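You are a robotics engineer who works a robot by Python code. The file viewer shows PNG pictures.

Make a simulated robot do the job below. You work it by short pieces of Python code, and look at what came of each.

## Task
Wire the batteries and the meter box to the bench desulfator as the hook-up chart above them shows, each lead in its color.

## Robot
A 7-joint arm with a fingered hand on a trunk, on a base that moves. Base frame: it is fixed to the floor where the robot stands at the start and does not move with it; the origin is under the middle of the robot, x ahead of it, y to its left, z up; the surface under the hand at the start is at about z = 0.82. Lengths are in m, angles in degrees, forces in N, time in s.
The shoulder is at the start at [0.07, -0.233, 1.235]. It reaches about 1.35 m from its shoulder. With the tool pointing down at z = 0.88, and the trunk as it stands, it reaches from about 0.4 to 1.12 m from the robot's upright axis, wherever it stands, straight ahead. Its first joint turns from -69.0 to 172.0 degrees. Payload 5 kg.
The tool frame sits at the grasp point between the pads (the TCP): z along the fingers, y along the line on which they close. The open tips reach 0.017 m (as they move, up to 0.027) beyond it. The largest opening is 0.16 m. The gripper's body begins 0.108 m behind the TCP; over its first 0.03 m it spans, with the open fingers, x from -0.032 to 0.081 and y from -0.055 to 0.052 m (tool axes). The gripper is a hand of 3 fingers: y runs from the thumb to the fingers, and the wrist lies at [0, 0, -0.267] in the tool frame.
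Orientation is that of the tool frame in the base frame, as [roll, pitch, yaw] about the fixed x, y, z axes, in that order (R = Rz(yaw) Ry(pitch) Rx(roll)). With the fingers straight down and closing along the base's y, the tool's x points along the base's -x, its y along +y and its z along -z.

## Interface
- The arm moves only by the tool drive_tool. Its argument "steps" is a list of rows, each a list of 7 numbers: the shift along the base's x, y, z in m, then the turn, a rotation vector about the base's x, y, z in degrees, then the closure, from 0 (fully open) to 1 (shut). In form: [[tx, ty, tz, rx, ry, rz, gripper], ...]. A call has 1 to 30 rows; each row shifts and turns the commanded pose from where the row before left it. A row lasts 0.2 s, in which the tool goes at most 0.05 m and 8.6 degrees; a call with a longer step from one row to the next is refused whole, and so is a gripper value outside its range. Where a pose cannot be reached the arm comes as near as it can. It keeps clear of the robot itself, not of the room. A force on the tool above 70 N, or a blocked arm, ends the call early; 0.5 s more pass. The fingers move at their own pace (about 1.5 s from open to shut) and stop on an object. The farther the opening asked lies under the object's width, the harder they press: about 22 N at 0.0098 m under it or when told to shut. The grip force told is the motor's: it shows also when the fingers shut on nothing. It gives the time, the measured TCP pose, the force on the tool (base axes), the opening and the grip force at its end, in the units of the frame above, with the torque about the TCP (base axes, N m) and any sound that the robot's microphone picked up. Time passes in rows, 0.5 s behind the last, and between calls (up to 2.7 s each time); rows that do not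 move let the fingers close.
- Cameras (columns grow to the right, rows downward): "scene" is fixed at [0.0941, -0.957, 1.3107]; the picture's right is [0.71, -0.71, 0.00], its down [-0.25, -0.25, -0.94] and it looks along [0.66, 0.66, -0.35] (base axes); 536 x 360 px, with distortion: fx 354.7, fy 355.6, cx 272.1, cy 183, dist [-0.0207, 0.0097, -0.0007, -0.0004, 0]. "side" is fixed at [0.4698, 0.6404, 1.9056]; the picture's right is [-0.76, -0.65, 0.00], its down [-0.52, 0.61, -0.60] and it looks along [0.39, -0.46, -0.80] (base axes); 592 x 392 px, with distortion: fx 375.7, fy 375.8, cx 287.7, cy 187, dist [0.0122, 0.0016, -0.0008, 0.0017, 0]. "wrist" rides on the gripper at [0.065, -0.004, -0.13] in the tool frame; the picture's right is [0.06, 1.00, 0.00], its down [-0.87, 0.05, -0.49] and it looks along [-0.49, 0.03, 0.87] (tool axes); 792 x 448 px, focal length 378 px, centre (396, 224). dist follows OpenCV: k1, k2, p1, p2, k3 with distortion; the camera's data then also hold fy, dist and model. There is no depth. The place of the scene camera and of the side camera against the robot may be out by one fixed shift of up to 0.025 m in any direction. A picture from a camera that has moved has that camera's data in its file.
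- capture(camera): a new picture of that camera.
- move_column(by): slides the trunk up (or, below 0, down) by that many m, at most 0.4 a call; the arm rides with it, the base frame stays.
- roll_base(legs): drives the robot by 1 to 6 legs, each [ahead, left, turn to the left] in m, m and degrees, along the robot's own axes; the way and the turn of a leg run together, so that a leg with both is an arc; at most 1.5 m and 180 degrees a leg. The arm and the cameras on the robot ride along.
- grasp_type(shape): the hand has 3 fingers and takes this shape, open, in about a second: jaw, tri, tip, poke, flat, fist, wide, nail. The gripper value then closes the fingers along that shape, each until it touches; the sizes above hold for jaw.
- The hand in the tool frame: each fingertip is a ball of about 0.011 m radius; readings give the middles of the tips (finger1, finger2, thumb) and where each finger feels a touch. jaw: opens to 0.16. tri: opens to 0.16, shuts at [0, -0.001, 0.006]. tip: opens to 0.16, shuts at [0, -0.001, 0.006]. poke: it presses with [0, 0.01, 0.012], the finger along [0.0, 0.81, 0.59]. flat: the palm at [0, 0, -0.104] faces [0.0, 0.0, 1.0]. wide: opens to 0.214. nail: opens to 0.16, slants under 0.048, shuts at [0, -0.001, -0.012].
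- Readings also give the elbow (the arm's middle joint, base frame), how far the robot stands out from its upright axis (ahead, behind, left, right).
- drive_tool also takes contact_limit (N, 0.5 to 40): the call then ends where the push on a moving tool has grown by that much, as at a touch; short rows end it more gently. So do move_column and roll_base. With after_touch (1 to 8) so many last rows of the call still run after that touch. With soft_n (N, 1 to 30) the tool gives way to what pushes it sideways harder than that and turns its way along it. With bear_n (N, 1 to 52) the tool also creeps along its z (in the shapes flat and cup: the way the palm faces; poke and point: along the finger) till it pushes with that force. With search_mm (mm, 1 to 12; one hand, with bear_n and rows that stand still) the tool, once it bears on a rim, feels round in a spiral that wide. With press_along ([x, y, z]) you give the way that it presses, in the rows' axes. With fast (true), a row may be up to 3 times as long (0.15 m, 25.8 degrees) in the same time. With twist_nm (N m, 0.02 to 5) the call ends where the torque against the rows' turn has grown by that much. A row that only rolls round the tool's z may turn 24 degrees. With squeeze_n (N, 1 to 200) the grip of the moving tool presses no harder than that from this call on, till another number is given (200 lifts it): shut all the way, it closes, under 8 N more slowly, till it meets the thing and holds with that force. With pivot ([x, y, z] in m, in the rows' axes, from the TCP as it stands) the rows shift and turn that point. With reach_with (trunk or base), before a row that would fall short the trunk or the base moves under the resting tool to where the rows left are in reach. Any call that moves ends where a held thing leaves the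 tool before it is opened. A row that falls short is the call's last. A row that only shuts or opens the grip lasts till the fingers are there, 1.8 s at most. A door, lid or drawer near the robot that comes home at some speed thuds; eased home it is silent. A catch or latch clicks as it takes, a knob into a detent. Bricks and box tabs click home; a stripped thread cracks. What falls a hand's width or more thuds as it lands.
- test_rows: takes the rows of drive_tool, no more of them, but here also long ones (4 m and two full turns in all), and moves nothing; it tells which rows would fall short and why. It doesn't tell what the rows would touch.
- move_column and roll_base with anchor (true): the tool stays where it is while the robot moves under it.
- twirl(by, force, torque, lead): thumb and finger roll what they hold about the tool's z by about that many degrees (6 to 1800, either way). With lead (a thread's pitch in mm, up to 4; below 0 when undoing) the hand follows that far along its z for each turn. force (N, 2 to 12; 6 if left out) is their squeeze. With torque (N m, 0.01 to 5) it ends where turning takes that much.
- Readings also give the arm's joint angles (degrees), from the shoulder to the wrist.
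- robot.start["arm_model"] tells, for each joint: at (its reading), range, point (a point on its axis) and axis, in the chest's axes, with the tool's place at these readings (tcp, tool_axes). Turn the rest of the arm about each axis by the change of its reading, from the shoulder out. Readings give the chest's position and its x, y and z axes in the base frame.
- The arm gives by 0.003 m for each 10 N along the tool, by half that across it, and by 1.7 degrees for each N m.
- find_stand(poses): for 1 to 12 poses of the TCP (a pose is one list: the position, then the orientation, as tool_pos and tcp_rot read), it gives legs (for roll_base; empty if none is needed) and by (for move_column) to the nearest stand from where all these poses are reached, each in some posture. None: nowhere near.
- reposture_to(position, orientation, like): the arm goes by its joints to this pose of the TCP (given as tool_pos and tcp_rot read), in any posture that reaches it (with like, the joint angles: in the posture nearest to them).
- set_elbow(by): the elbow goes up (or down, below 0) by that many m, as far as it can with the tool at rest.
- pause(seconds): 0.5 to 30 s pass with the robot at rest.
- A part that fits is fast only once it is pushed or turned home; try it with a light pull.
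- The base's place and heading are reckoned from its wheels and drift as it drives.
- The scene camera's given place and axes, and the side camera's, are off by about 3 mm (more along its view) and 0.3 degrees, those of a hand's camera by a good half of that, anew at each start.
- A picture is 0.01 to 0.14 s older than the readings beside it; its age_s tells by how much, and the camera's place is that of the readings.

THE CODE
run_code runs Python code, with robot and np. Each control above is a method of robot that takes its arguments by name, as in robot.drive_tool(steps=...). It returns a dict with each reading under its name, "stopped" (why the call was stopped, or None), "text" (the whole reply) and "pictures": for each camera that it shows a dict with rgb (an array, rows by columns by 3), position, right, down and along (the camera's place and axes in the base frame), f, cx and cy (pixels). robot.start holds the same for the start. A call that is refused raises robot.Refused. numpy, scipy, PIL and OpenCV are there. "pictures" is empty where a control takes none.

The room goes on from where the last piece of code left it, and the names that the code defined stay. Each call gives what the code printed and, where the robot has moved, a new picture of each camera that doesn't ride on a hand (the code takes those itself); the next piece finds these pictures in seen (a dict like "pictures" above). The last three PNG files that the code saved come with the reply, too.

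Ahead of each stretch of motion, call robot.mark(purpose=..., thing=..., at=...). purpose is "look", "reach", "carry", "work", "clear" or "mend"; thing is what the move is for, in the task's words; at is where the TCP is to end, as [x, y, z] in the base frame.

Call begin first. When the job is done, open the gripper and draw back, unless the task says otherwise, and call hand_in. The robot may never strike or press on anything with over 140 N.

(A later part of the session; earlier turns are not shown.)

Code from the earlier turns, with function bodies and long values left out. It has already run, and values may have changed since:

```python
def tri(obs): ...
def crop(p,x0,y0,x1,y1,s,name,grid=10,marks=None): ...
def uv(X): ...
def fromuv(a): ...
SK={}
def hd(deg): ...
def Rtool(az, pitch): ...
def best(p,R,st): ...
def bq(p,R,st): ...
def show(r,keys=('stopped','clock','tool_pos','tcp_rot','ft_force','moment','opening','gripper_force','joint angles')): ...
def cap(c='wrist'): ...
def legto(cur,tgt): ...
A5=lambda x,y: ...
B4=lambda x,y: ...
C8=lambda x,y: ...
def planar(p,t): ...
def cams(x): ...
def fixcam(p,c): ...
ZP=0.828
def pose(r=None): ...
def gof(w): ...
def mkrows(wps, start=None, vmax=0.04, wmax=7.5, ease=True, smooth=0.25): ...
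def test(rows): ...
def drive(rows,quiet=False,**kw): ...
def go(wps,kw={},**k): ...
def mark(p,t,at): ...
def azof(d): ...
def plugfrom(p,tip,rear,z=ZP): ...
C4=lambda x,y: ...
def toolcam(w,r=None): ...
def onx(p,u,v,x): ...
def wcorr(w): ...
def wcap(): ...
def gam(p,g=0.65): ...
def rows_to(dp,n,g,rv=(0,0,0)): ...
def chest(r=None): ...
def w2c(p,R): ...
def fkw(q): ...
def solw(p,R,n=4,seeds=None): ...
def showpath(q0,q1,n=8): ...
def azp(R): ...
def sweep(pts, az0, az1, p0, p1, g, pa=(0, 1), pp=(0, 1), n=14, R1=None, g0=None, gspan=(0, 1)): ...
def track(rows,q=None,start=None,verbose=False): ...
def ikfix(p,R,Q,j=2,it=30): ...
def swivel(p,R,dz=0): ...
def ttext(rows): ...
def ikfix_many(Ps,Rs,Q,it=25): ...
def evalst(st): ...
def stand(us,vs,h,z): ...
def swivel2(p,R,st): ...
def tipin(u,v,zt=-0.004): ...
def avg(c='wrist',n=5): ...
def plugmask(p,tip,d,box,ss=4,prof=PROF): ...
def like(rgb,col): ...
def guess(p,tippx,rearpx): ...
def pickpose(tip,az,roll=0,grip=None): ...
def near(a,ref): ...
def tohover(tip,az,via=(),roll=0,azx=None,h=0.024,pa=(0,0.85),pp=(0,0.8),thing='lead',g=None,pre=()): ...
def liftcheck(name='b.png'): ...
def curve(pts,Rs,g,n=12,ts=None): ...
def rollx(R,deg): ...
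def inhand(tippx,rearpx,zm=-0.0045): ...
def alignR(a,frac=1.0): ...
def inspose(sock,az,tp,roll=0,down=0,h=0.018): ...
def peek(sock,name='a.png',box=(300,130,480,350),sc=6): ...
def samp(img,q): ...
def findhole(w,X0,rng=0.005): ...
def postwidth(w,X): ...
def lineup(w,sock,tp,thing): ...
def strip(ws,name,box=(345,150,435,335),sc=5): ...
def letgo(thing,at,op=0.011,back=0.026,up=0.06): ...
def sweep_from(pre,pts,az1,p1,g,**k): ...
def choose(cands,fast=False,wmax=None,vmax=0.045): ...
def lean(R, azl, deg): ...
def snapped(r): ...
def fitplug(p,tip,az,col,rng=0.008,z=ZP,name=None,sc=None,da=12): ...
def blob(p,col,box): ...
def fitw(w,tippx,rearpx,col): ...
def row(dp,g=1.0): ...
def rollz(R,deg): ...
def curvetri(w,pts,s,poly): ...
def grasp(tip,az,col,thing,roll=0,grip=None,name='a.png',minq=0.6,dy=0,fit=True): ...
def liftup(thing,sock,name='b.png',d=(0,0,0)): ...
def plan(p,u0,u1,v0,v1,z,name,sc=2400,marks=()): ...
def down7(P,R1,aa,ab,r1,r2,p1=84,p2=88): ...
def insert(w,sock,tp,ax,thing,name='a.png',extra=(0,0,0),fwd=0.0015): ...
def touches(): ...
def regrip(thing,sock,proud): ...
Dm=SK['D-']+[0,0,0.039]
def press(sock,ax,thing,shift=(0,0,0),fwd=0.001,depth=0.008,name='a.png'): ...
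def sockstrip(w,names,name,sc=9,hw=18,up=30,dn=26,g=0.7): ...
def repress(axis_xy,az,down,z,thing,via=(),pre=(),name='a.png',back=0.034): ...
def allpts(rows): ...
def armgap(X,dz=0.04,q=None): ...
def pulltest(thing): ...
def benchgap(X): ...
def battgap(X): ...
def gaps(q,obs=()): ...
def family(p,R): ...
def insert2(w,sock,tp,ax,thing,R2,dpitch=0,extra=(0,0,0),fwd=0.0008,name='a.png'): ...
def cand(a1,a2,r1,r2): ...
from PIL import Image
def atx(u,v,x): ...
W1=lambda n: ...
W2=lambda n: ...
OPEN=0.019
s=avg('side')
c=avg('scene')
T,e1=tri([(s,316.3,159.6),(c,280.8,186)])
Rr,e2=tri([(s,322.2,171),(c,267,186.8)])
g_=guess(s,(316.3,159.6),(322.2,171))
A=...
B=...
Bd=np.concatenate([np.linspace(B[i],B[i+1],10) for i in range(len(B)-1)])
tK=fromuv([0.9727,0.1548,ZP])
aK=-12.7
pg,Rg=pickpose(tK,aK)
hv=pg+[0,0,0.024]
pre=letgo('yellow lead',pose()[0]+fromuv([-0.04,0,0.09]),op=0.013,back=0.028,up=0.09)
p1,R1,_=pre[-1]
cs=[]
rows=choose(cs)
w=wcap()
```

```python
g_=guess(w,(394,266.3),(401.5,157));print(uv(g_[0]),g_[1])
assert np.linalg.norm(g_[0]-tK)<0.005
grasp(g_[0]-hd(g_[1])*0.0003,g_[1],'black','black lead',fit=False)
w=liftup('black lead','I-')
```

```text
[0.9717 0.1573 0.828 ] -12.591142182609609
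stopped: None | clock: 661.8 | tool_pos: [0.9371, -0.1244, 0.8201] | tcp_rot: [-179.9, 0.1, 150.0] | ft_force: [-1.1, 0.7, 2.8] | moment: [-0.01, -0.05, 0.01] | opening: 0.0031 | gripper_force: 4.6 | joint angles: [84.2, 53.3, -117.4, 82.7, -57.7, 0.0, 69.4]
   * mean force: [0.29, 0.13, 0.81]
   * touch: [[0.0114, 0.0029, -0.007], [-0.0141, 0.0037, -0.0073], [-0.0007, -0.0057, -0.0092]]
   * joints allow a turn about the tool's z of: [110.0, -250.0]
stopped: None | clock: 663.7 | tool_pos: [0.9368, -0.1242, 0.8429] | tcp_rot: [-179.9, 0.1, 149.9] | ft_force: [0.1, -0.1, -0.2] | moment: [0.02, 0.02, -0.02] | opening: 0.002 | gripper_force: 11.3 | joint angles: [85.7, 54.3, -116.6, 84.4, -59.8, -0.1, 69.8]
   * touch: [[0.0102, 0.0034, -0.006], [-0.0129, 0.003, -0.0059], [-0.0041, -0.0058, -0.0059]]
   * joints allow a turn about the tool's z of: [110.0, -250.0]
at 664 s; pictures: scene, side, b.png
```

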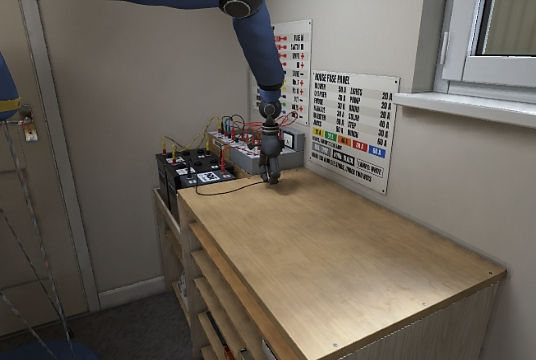

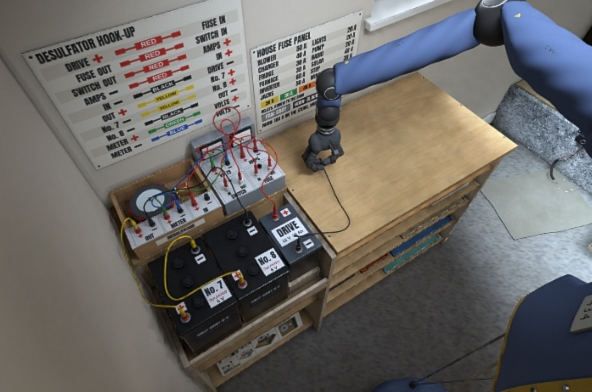

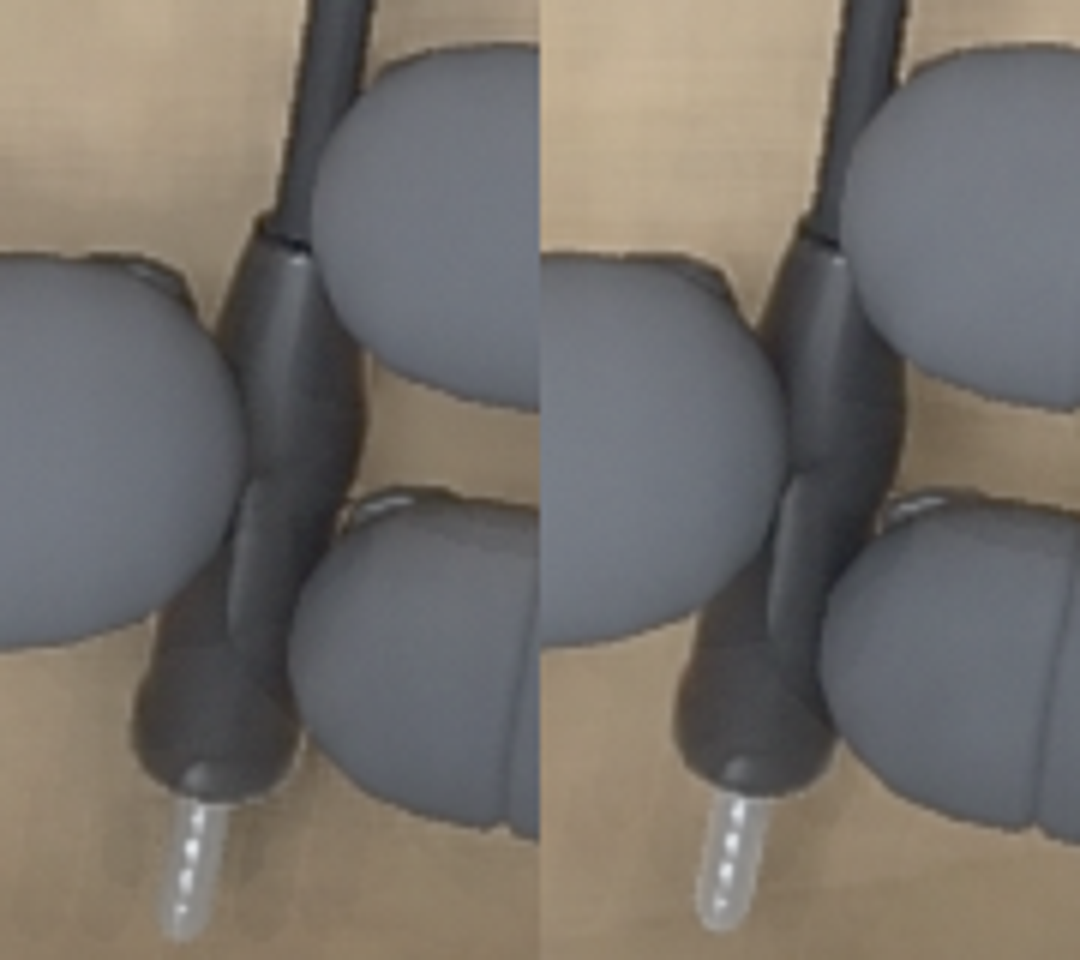

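```python
tp,ax=inhand((374.2,304.6),(391.2,187.8),zm=-0.005)
p,R=pose();a0_,_=azp(R);print(uv(p),a0_)
ph,Ri=inspose(SK['I-'],4,tp,roll=np.degrees(ax[1])*0.7,down=5.5,h=0.018);print(uv(ph),uv(Ri@ax))
pn=ph+fromuv([-0.065,-0.004,0.004])
c=[]
for (u2,z2,a3,p3,r3) in [(0.70,1.17,62,62,-10),(0.72,1.17,62,62,-10),(0.70,1.15,70,60,-12),(0.74,1.17,58,66,-12)]:
    pts=[p,fromuv([0.905,0.178,0.95]),fromuv([0.83,0.24,1.08]),fromuv([u2+0.02,0.345,z2-0.01]),fromuv([u2+0.005,0.44,z2]),fromuv([0.785,0.53,1.10]),fromuv([0.875,0.574,1.015]),pn]
    c.append(curve(pts,[R,Rtool(140,6),rollz(Rtool(98,32),-3),rollz(Rtool(a3,p3),r3),rollz(Rtool(36,76),-8),rollz(Rtool(12,83),-4),Ri],1.0,n=30,ts=[0,0.13,0.32,0.52,0.68,0.88,1]))
rows=choose(c)
q,_,_=track(rows,verbose=True);print(gaps(q,[Dm,SK['8+']+[0,0,0.045]]))
```

```text
tip [-0.0443 -0.006  -0.0056] skew y -4.4  z -1.0 deg
[0.9298 0.1685 0.8429] 167.7248560064574
[0.9875 0.5823 0.9808] [-0.1139  0.0153 -0.9934]
0 27 [ 19.   7. -39.  89.  61. -25.  87.] 3.1 0.0 every row is in reach
1 27 [ 19.   7. -40.  89.  61. -25.  87.] 4.8 0.0 every row is in reach
2 27 [ 19.   7. -40.  89.  61. -25.  87.] 4.6 0.0 every row is in reach
3 27 [ 20.   7. -41.  89.  62. -26.  88.] 6.6 0.0 every row is in reach
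-> take 3
   0 [  86.   55. -116.   84.  -62.    1.   73.] 0.0
   3 [  92.   58. -115.   89.  -67.    7.   97.] 0.0
   6 [  96.   65. -112.   96.  -62.   16.  117.] 0.0
   9 [  94.   74. -106.  106.  -54.   17.  139.] 0.0
   12 [  87.   83. -100.  122.  -34.    4.  155.] 0.0
   15 [  77.   83. -100.  133.   -6.  -20.  158.] 0.0
   18 [ 61.  63. -98. 136.  36. -55. 135.] 0.0
   21 [ 32.  34. -72. 120.  74. -51.  89.] 0.0
   24 [ 20.  13. -47.  97.  66. -32.  85.] 0.0
(np.float64(0.208), np.float64(0.172), [np.float64(0.204), np.float64(0.132)], array([0.5673, 0.5591, 0.9859]))
at 665 s; pictures: scene, side
```

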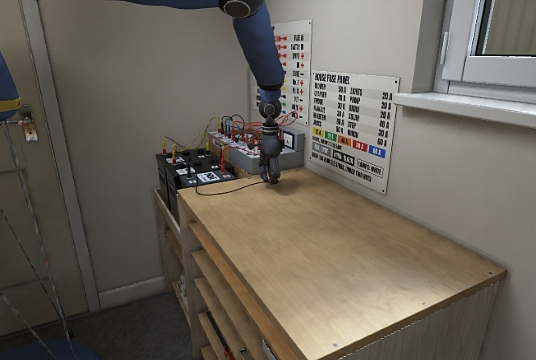

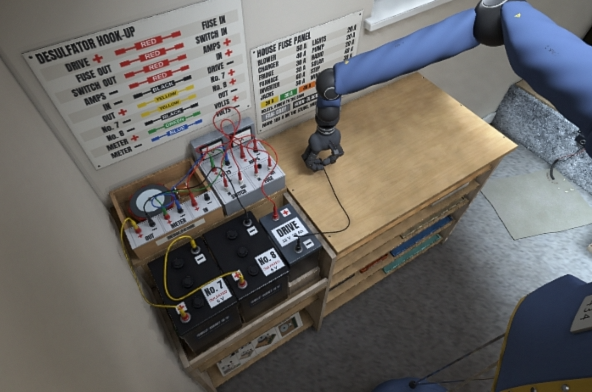

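```python
u2,z2,a3,p3,r3=0.705,1.17,66,60,-11
pts=[p,fromuv([0.905,0.178,0.95]),fromuv([0.83,0.24,1.08]),fromuv([u2+0.02,0.345,z2-0.01]),fromuv([u2+0.005,0.44,z2]),fromuv([0.785,0.53,1.10]),fromuv([0.875,0.574,1.015]),pn]
rows=choose([curve(pts,[R,Rtool(140,6),rollz(Rtool(98,32),-3),rollz(Rtool(a3,p3),r3),rollz(Rtool(36,76),-8),rollz(Rtool(12,83),-4),Ri],1.0,n=30,ts=[0,0.13,0.32,0.52,0.68,0.88,1])])
mark('carry','black lead',ph)
r=drive(rows,squeeze_n=12)
w=peek('I-');Image.fromarray(gam(w,0.8)['rgb']).resize((1584,896),Image.BICUBIC).save('b.png')
crop(cap('side'),150,150,350,300,6,'c.png')
```

```text
0 27 [ 19.   7. -39.  89.  61. -25.  87.] 3.7 0.0 every row is in reach
stopped: None | clock: 671.3 | tool_pos: [1.055, 0.2663, 0.9836] | tcp_rot: [153.8, -83.7, 12.3] | ft_force: [-0.1, 0.1, -0.2] | moment: [0.03, 0.03, -0.03] | opening: 0.0017 | gripper_force: 12.1 | joint angles: [24.8, 12.9, -51.7, 88.2, 69.6, -32.4, 92.4]
   * touch: [[0.0101, 0.0032, -0.0055], [-0.0125, 0.0027, -0.0054], [-0.0046, -0.0062, -0.0053]]
   * joints allow a turn about the tool's z of: [90.0, -270.0]
at 672 s; pictures: scene, side, a.png, b.png, c.png
```

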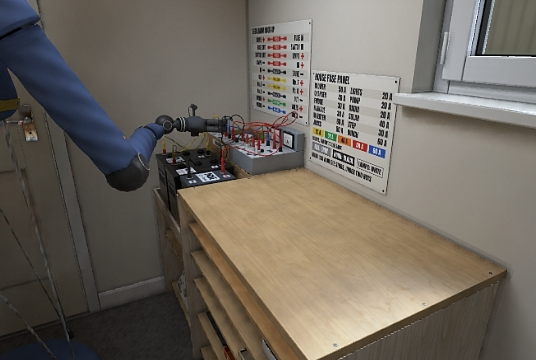

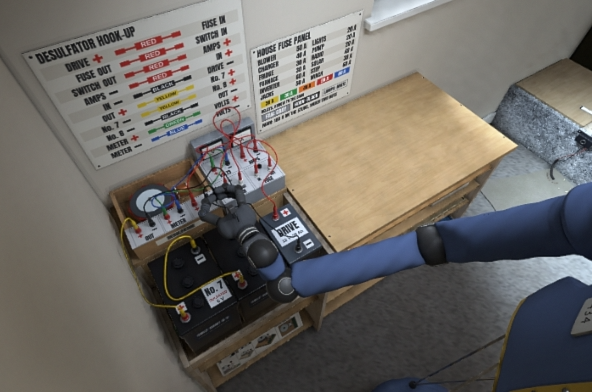

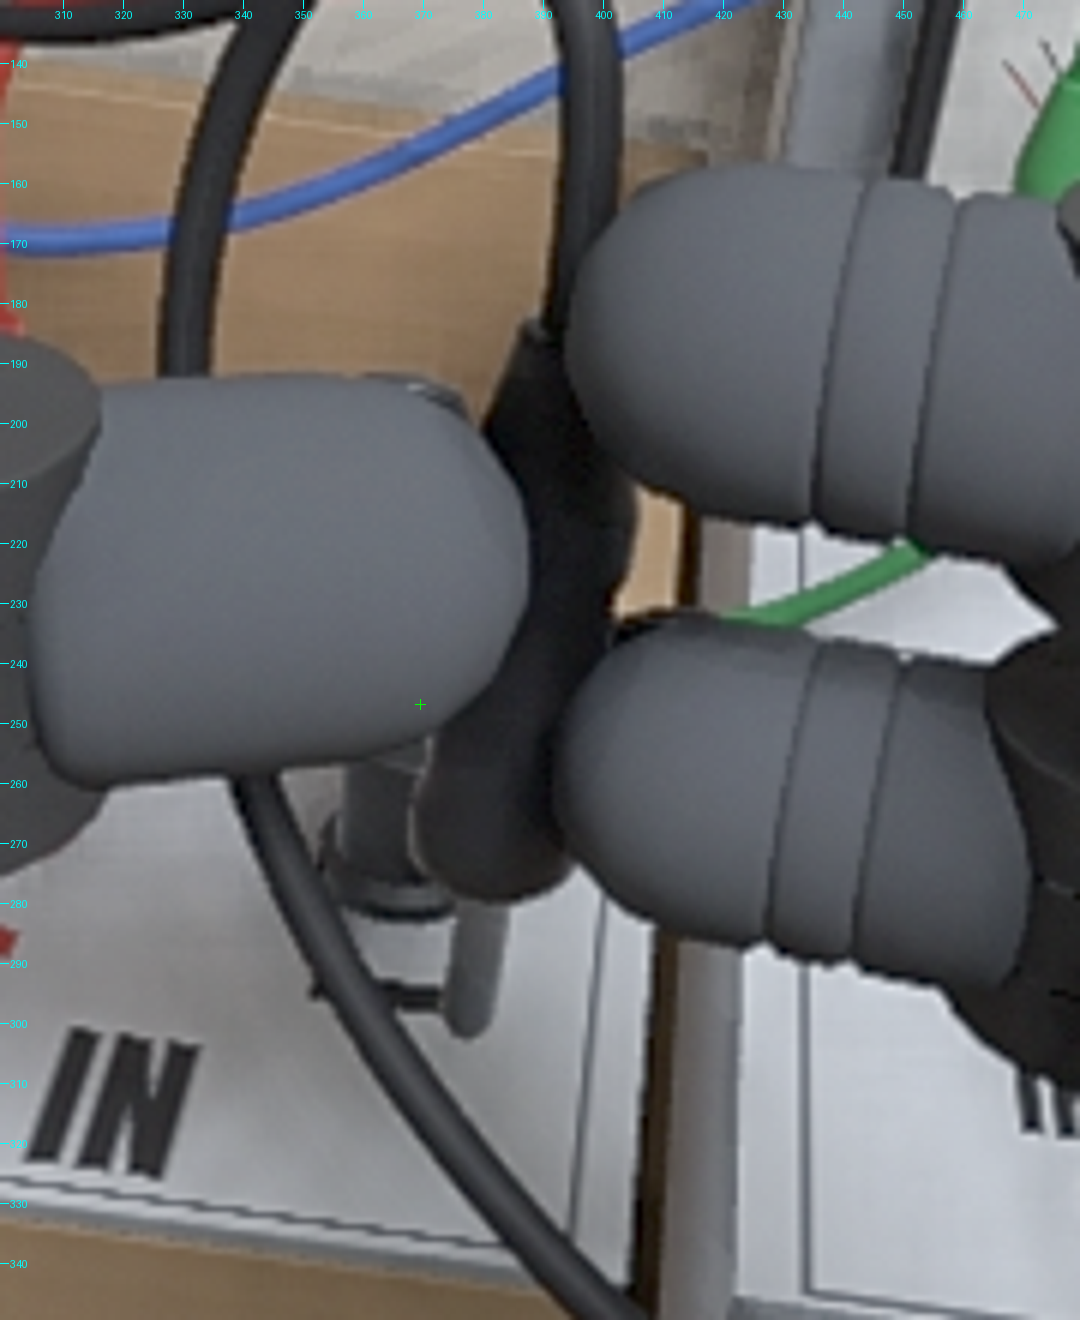

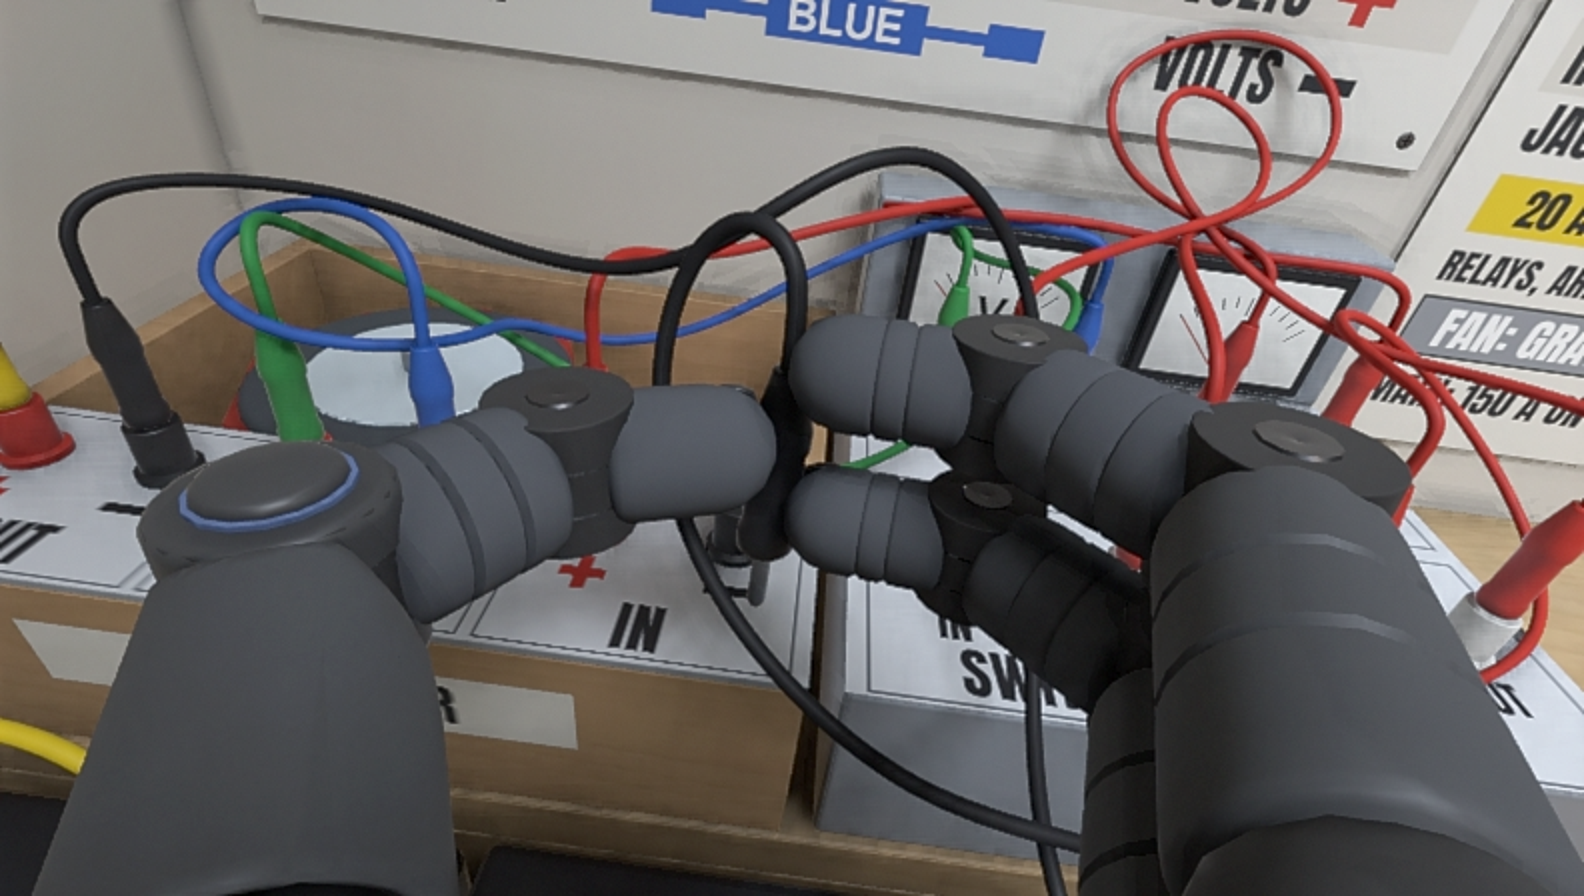

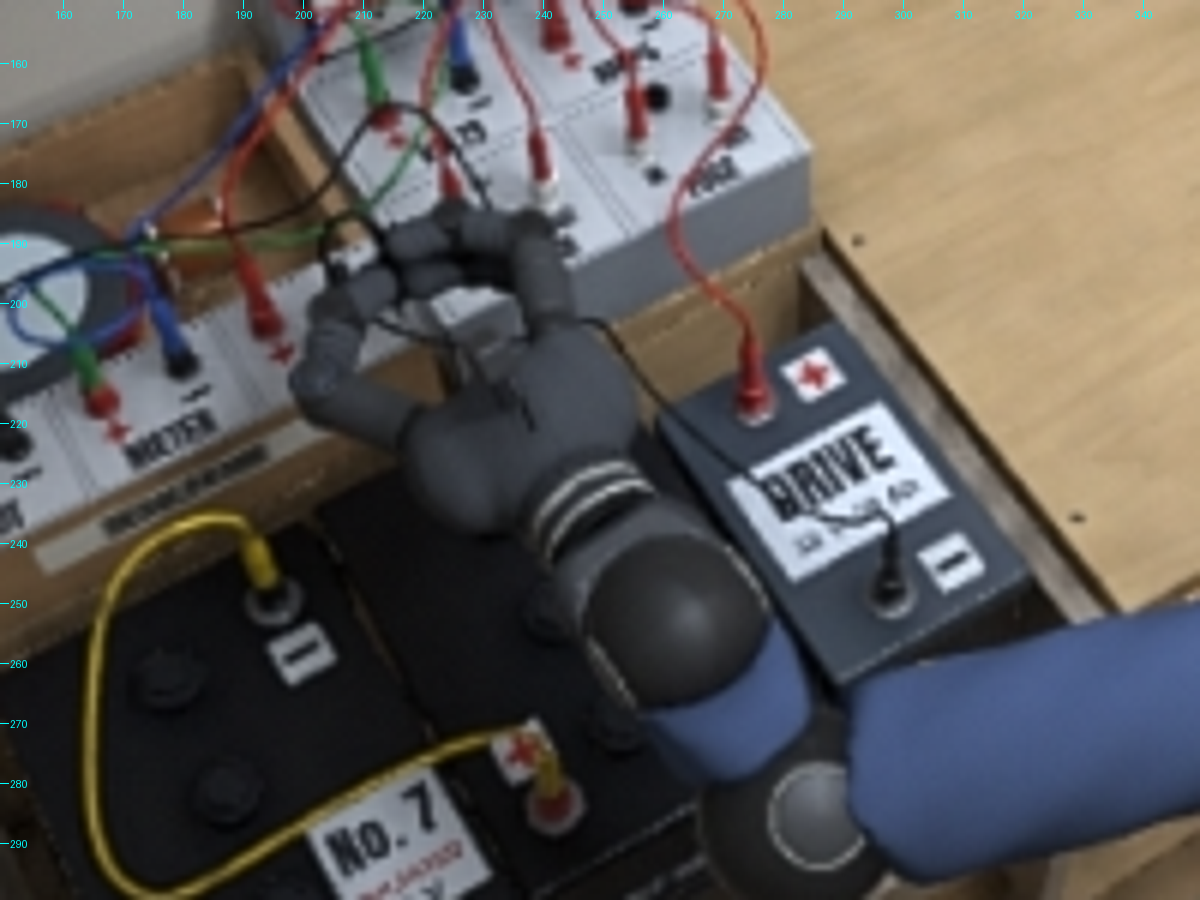

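```python
p,R=pose();Rr_=rollz(R,27);tg=p+fromuv([-0.004,0.016,0.026])
mark('mend','black lead',tg)
rows=mkrows([(tg,Rr_,1.0)],wmax=8.2);print(ttext(rows)[:80])
r=drive(rows,squeeze_n=12)
w=wcap();Image.fromarray(gam(w,0.8)['rgb']).resize((1584,896),Image.BICUBIC).save('b.png')
crop(cap('side'),150,150,350,300,6,'c.png')
```

```text
every row is in reach
stopped: None | clock: 673.1 | tool_pos: [1.0553, 0.2838, 1.0108] | tcp_rot: [-103.3, -65.6, -92.0] | ft_force: [-0.7, -0.2, -0.1] | moment: [0.0, 0.0, -0.02] | opening: 0.0017 | gripper_force: 12.1 | joint angles: [23.2, 9.0, -46.3, 89.9, 67.6, -30.0, 113.4]
   * touch: [[0.0098, 0.0033, -0.0045], [-0.0116, 0.0023, -0.0053], [-0.0042, -0.0057, -0.0048]]
   * joints allow a turn about the tool's z of: [70.0, -290.0]
at 675 s; pictures: scene, side, b.png, c.png
```

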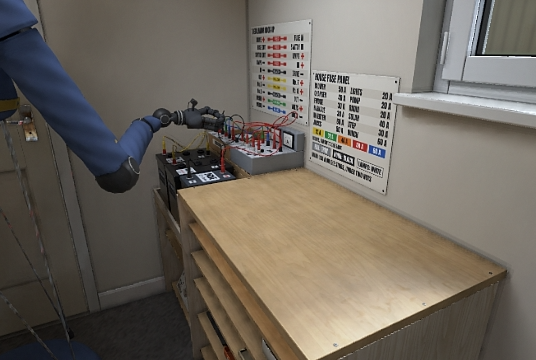

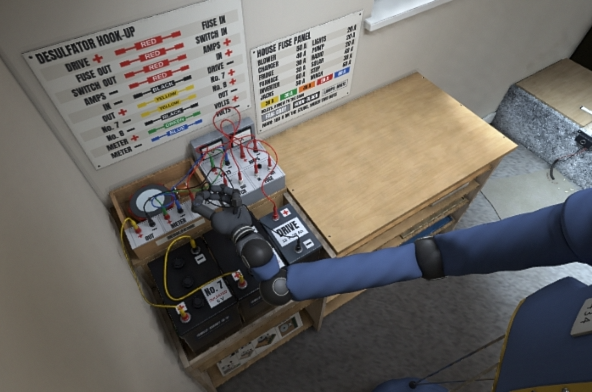

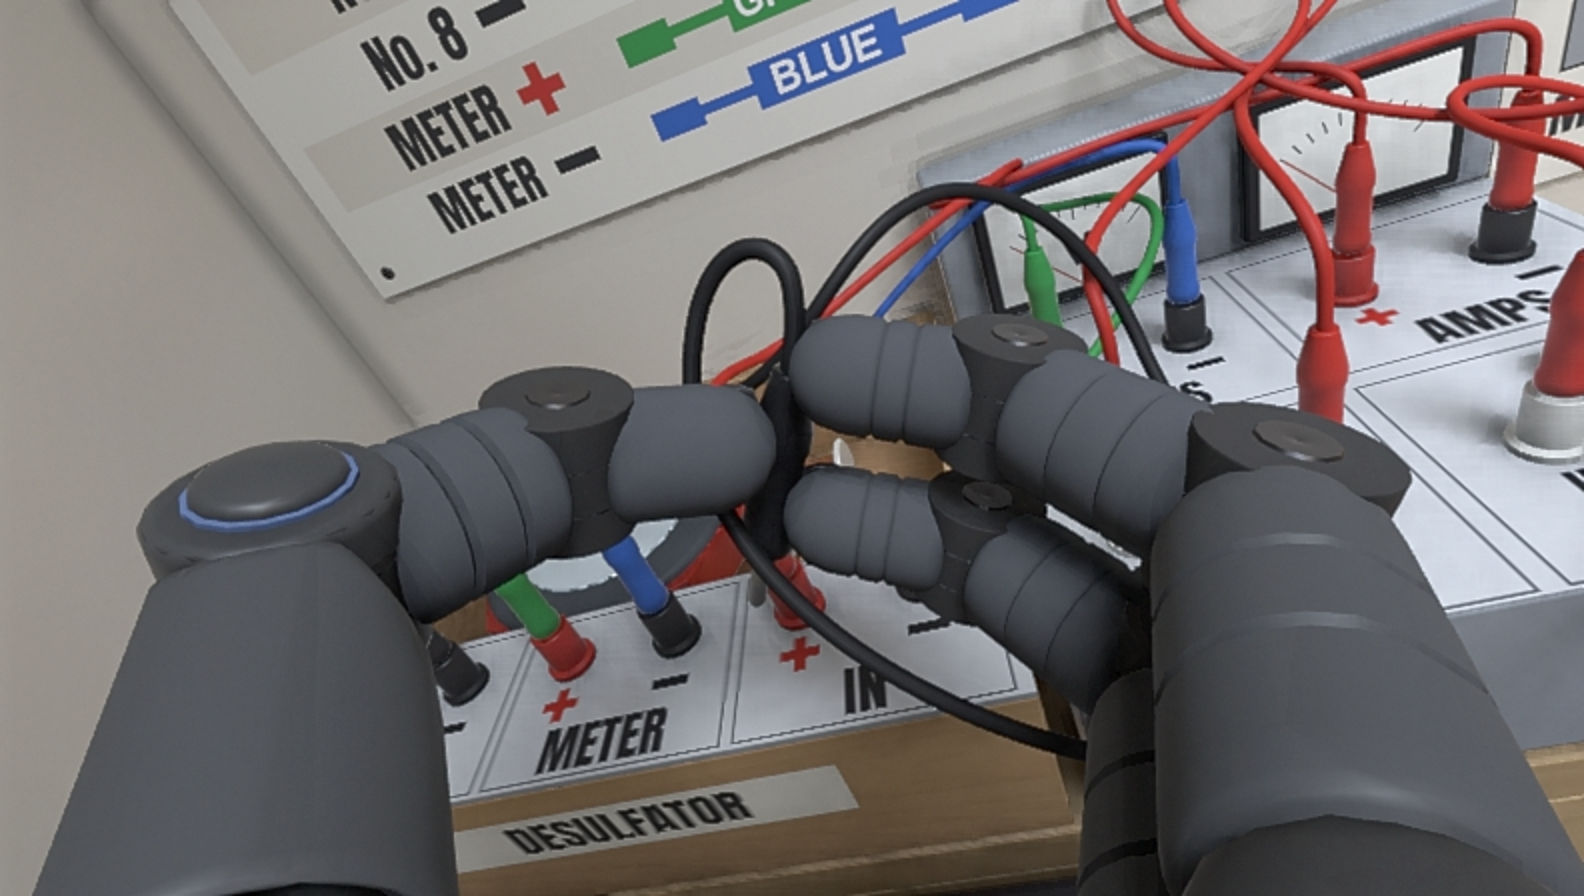

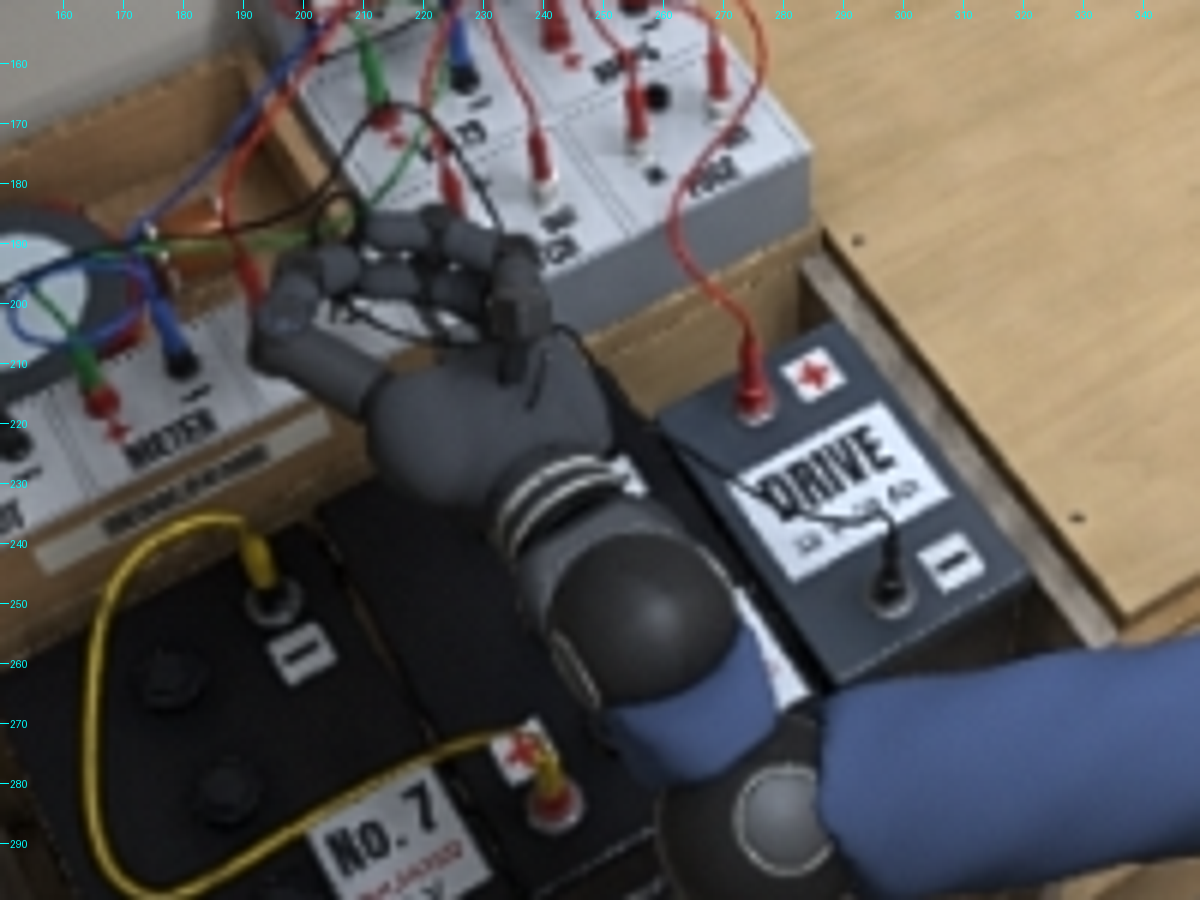

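```python
tp,ax=inhand((377.2,302.2),(391.7,186.0),zm=-0.005)
ph,Ri=inspose(SK['I-'],4,tp,roll=np.degrees(ax[1])-1.5,down=5.5,h=0.016);print(uv(ph),uv(Ri@ax))
mark('carry','black lead',ph)
rows=mkrows([(ph+fromuv([-0.052,-0.003,0.002]),Ri,1.0)],wmax=8.2,ease=False)
r=drive(rows,squeeze_n=12,quiet=True);w0=wcap()
r=drive(rows_to(fromuv([0.052,0.003,-0.002]),5,1.0),contact_limit=4)
w=peek('I-');Image.fromarray(np.concatenate([gam(w0,0.8)['rgb'],gam(w,0.8)['rgb']])).resize((1386,1568),Image.BICUBIC).save('b.png')
crop(cap('side'),150,150,350,300,6,'c.png');print(armgap(SK['8+']+[0,0,0.045]),armgap(Dm))
```

```text
tip [-0.0436 -0.0047 -0.0049] skew y -3.3  z 0.1 deg
[0.9865 0.5848 0.978 ] [-0.0913 -0.0326 -0.9953]
stopped: None | clock: 679.6 | tool_pos: [1.1182, 0.255, 0.9794] | tcp_rot: [142.0, -82.6, 24.6] | ft_force: [0.0, 0.3, -0.6] | moment: [0.02, 0.0, 0.04] | opening: 0.0017 | gripper_force: 11.9 | joint angles: [28.2, 13.0, -49.3, 81.1, 62.1, -32.6, 97.4]
   * touch: [[0.0098, 0.0034, -0.0043], [-0.0122, 0.0032, -0.0041], [-0.0031, -0.0056, -0.0051]]
   * joints allow a turn about the tool's z of: [90.0, -360.0]
[array([0.4781, 0.1545, 0.9507]), array([0.6354, 0.5496, 0.9278]), array([0.7183, 0.5664, 0.9694])]
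[array([0.4781, 0.1545, 0.9507]), array([0.6354, 0.5496, 0.9278]), array([0.7183, 0.5664, 0.9694])]
[np.float64(0.095), np.float64(0.083), np.float64(0.096)] [np.float64(0.123), np.float64(0.157), np.float64(0.176)]
at 680 s; pictures: scene, side, a.png, b.png, c.png
```

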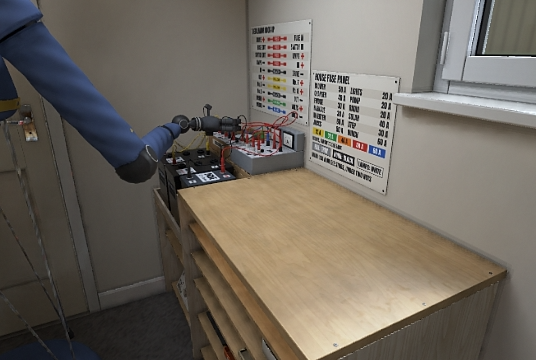

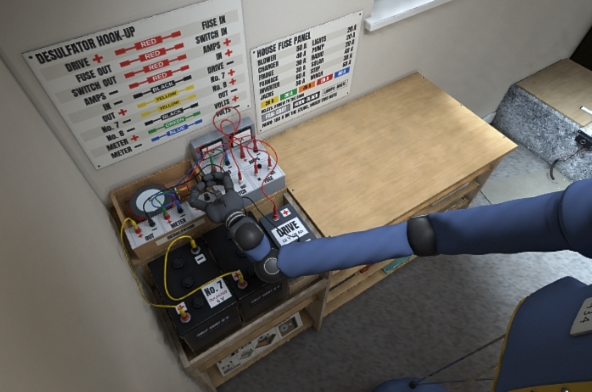

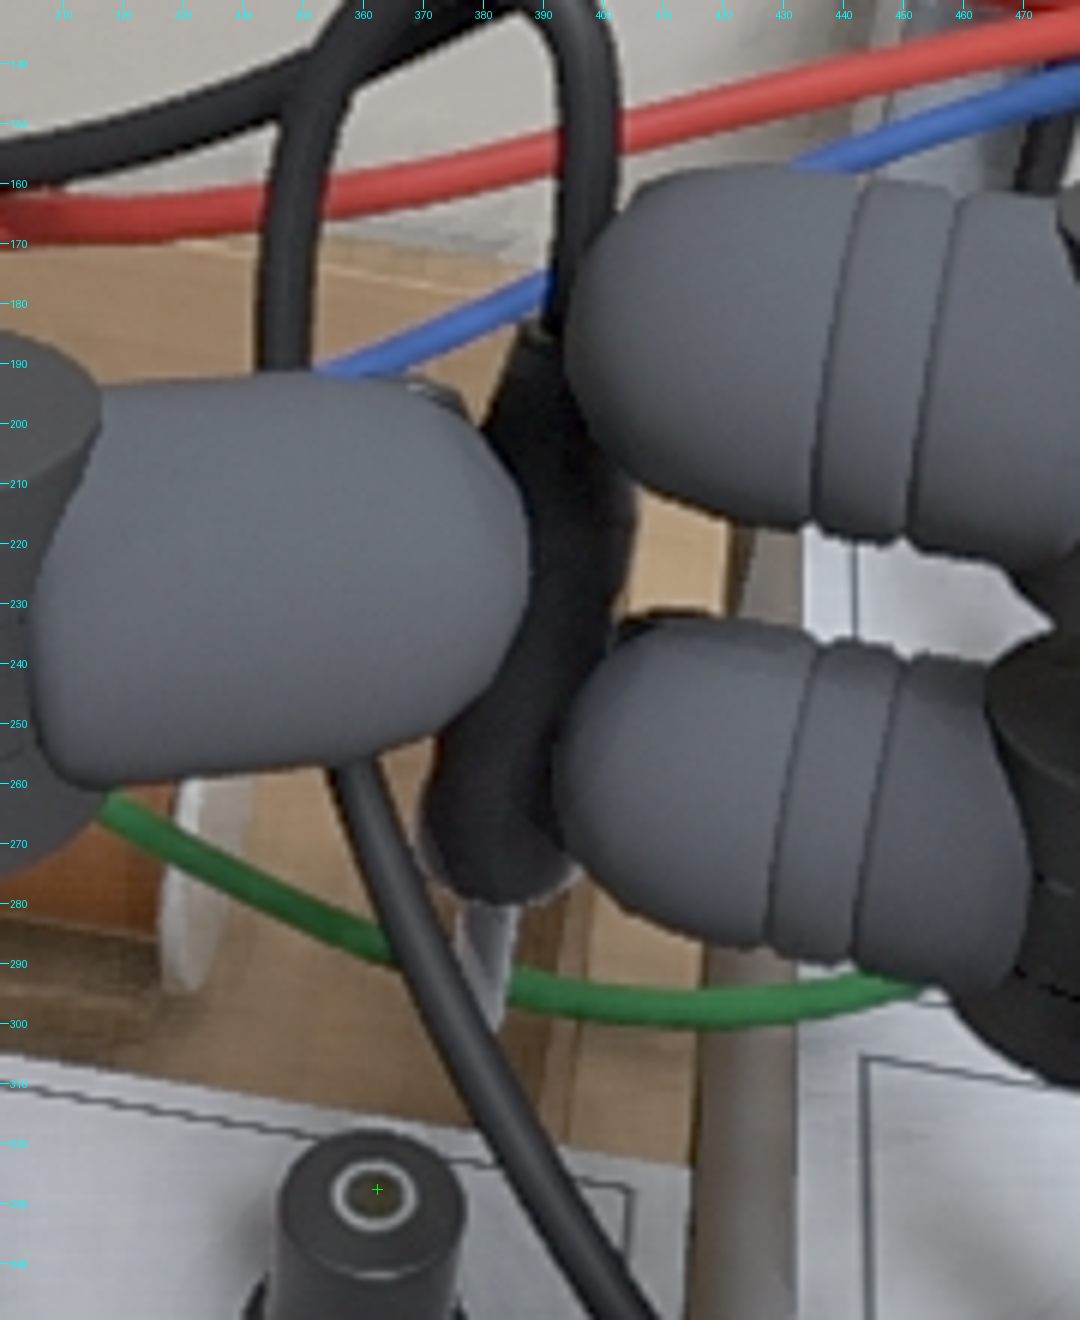

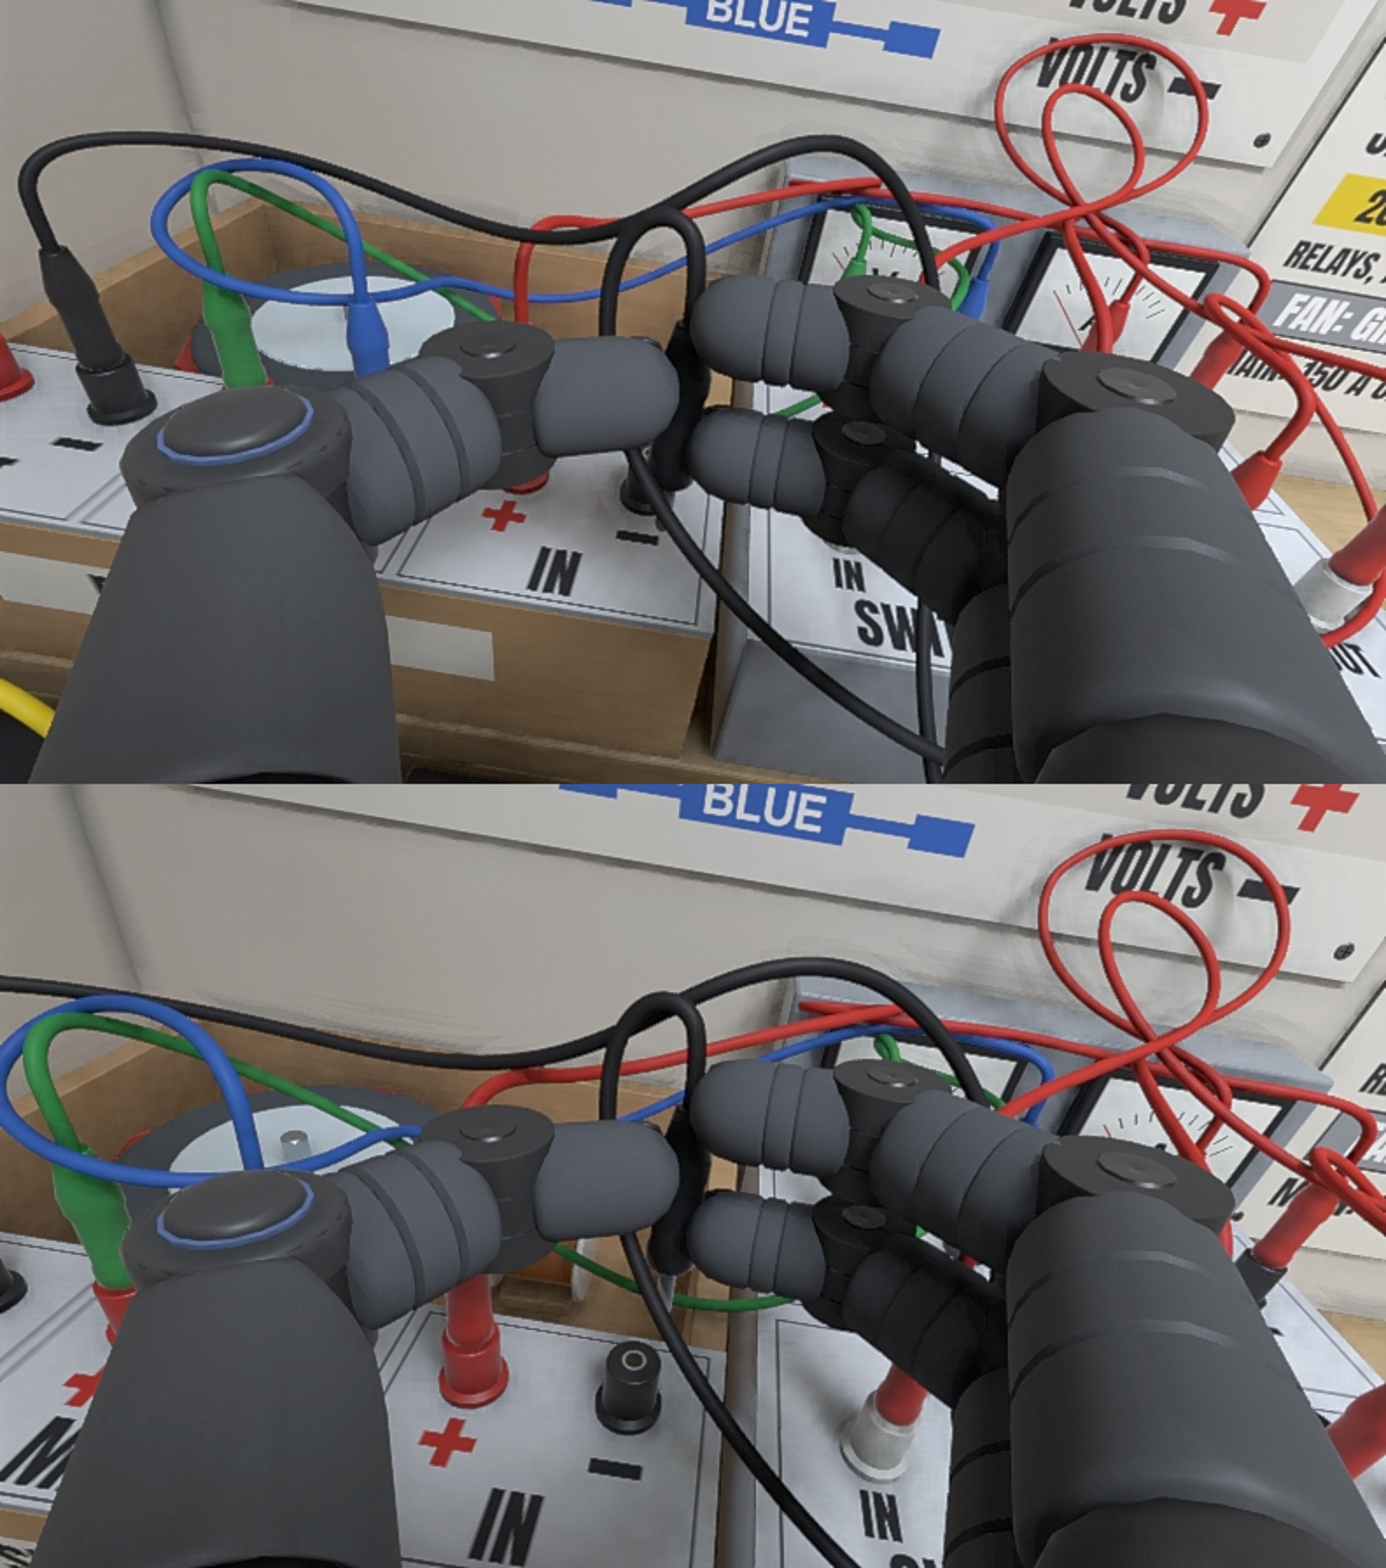

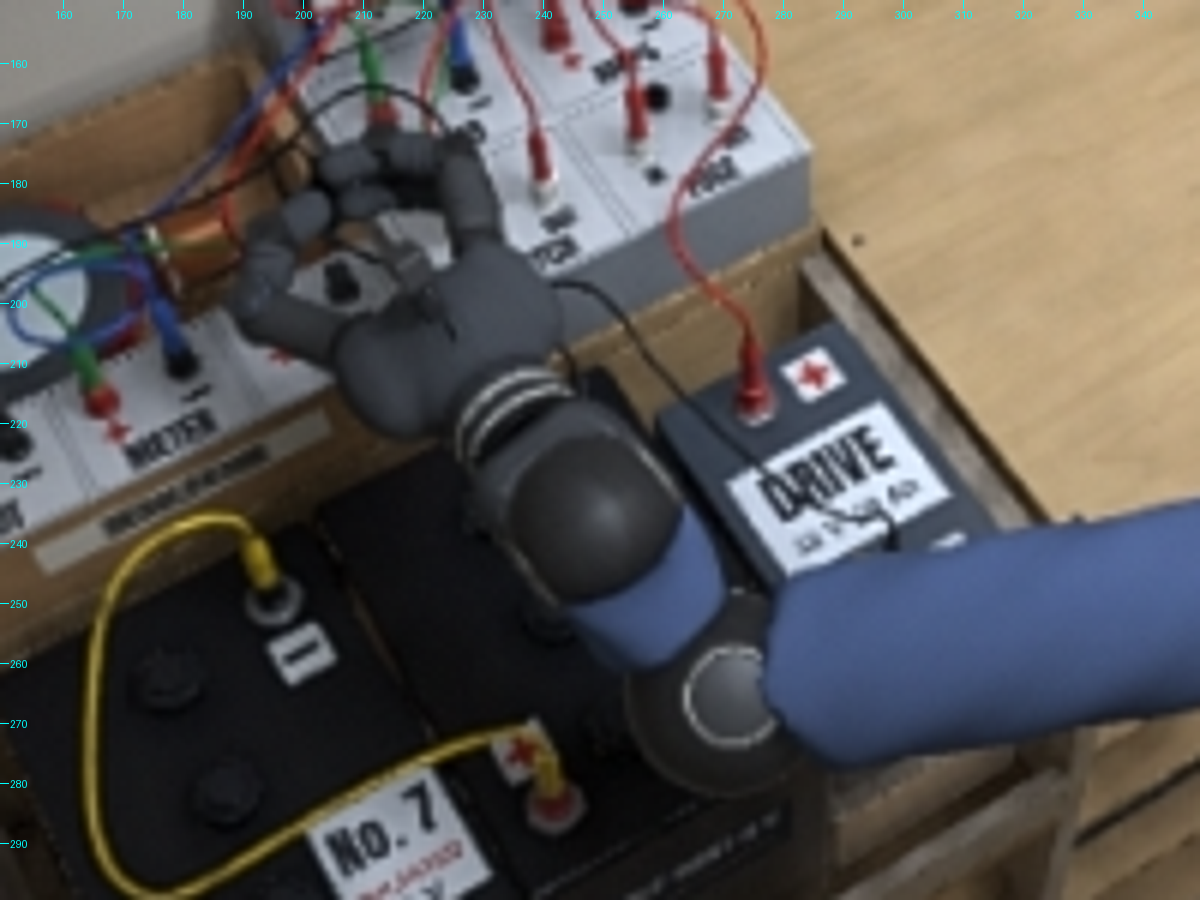

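```python
tp,ax=inhand((378.6,302.5),(391.7,186.0),zm=-0.0045)
aw=w['R']@ax;print('axis uv',uv(aw),'tilt',np.degrees(np.arccos(-aw[2])))
assert np.degrees(np.arccos(-aw[2]))<8.3
ok=insert(w,'I-',tp,ax,'black lead',extra=hd(4)*0.0012,fwd=0.0005)
```

```text
tip [-0.0439 -0.0041 -0.0047] skew y -2.7  z -0.3 deg
axis uv [-0.1041 -0.0404 -0.9938] tilt 6.40881832516228
hole [-0.5  0.3  0. ] q 57 post [14.04 -0.  ] 0.23
shift [ -0.1   5.8 -14.7]
stopped: None | clock: 682.6 | tool_pos: [1.1187, 0.2587, 0.9561] | tcp_rot: [141.8, -82.7, 24.9] | ft_force: [0.8, -0.5, -0.4] | moment: [0.02, -0.06, -0.02] | opening: 0.0004 | gripper_force: 14.2 | joint angles: [28.0, 12.2, -49.9, 78.2, 61.7, -30.9, 99.7]
   * touch: [[0.0105, 0.0035, -0.0034], [-0.0118, 0.003, -0.0032], [-0.0043, -0.006, -0.005]]
   * joints allow a turn about the tool's z of: [90.0, -360.0]
stopped: stopped in row 8: the force on the tool changed by as much as was asked; the commanded pose now lies on the row's line, as far along as the tool got | clock: 685.0 | tool_pos: [1.1172, 0.2612, 0.9436] | tcp_rot: [143.6, -83.3, 23.1] | ft_force: [-0.4, 0.0, 2.5] | moment: [0.08, -0.04, -0.01] | opening: 0.0002 | gripper_force: 18.4 | joint angles: [27.3, 11.7, -49.4, 76.9, 61.0, -29.2, 101.0]
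   * touch: [[0.0105, 0.0018, -0.0057], [-0.0143, 0.0027, -0.0027], [-0.0039, -0.0061, -0.0039]]
   * joints allow a turn about the tool's z of: [90.0, -360.0]
   * heard: snap
   * stopped in row 8: the force on the tool changed by as much as was asked; the commanded pose now lies on the row's line, as far along as the tool got
SNAP
at 685 s; pictures: scene, side, a.png
```

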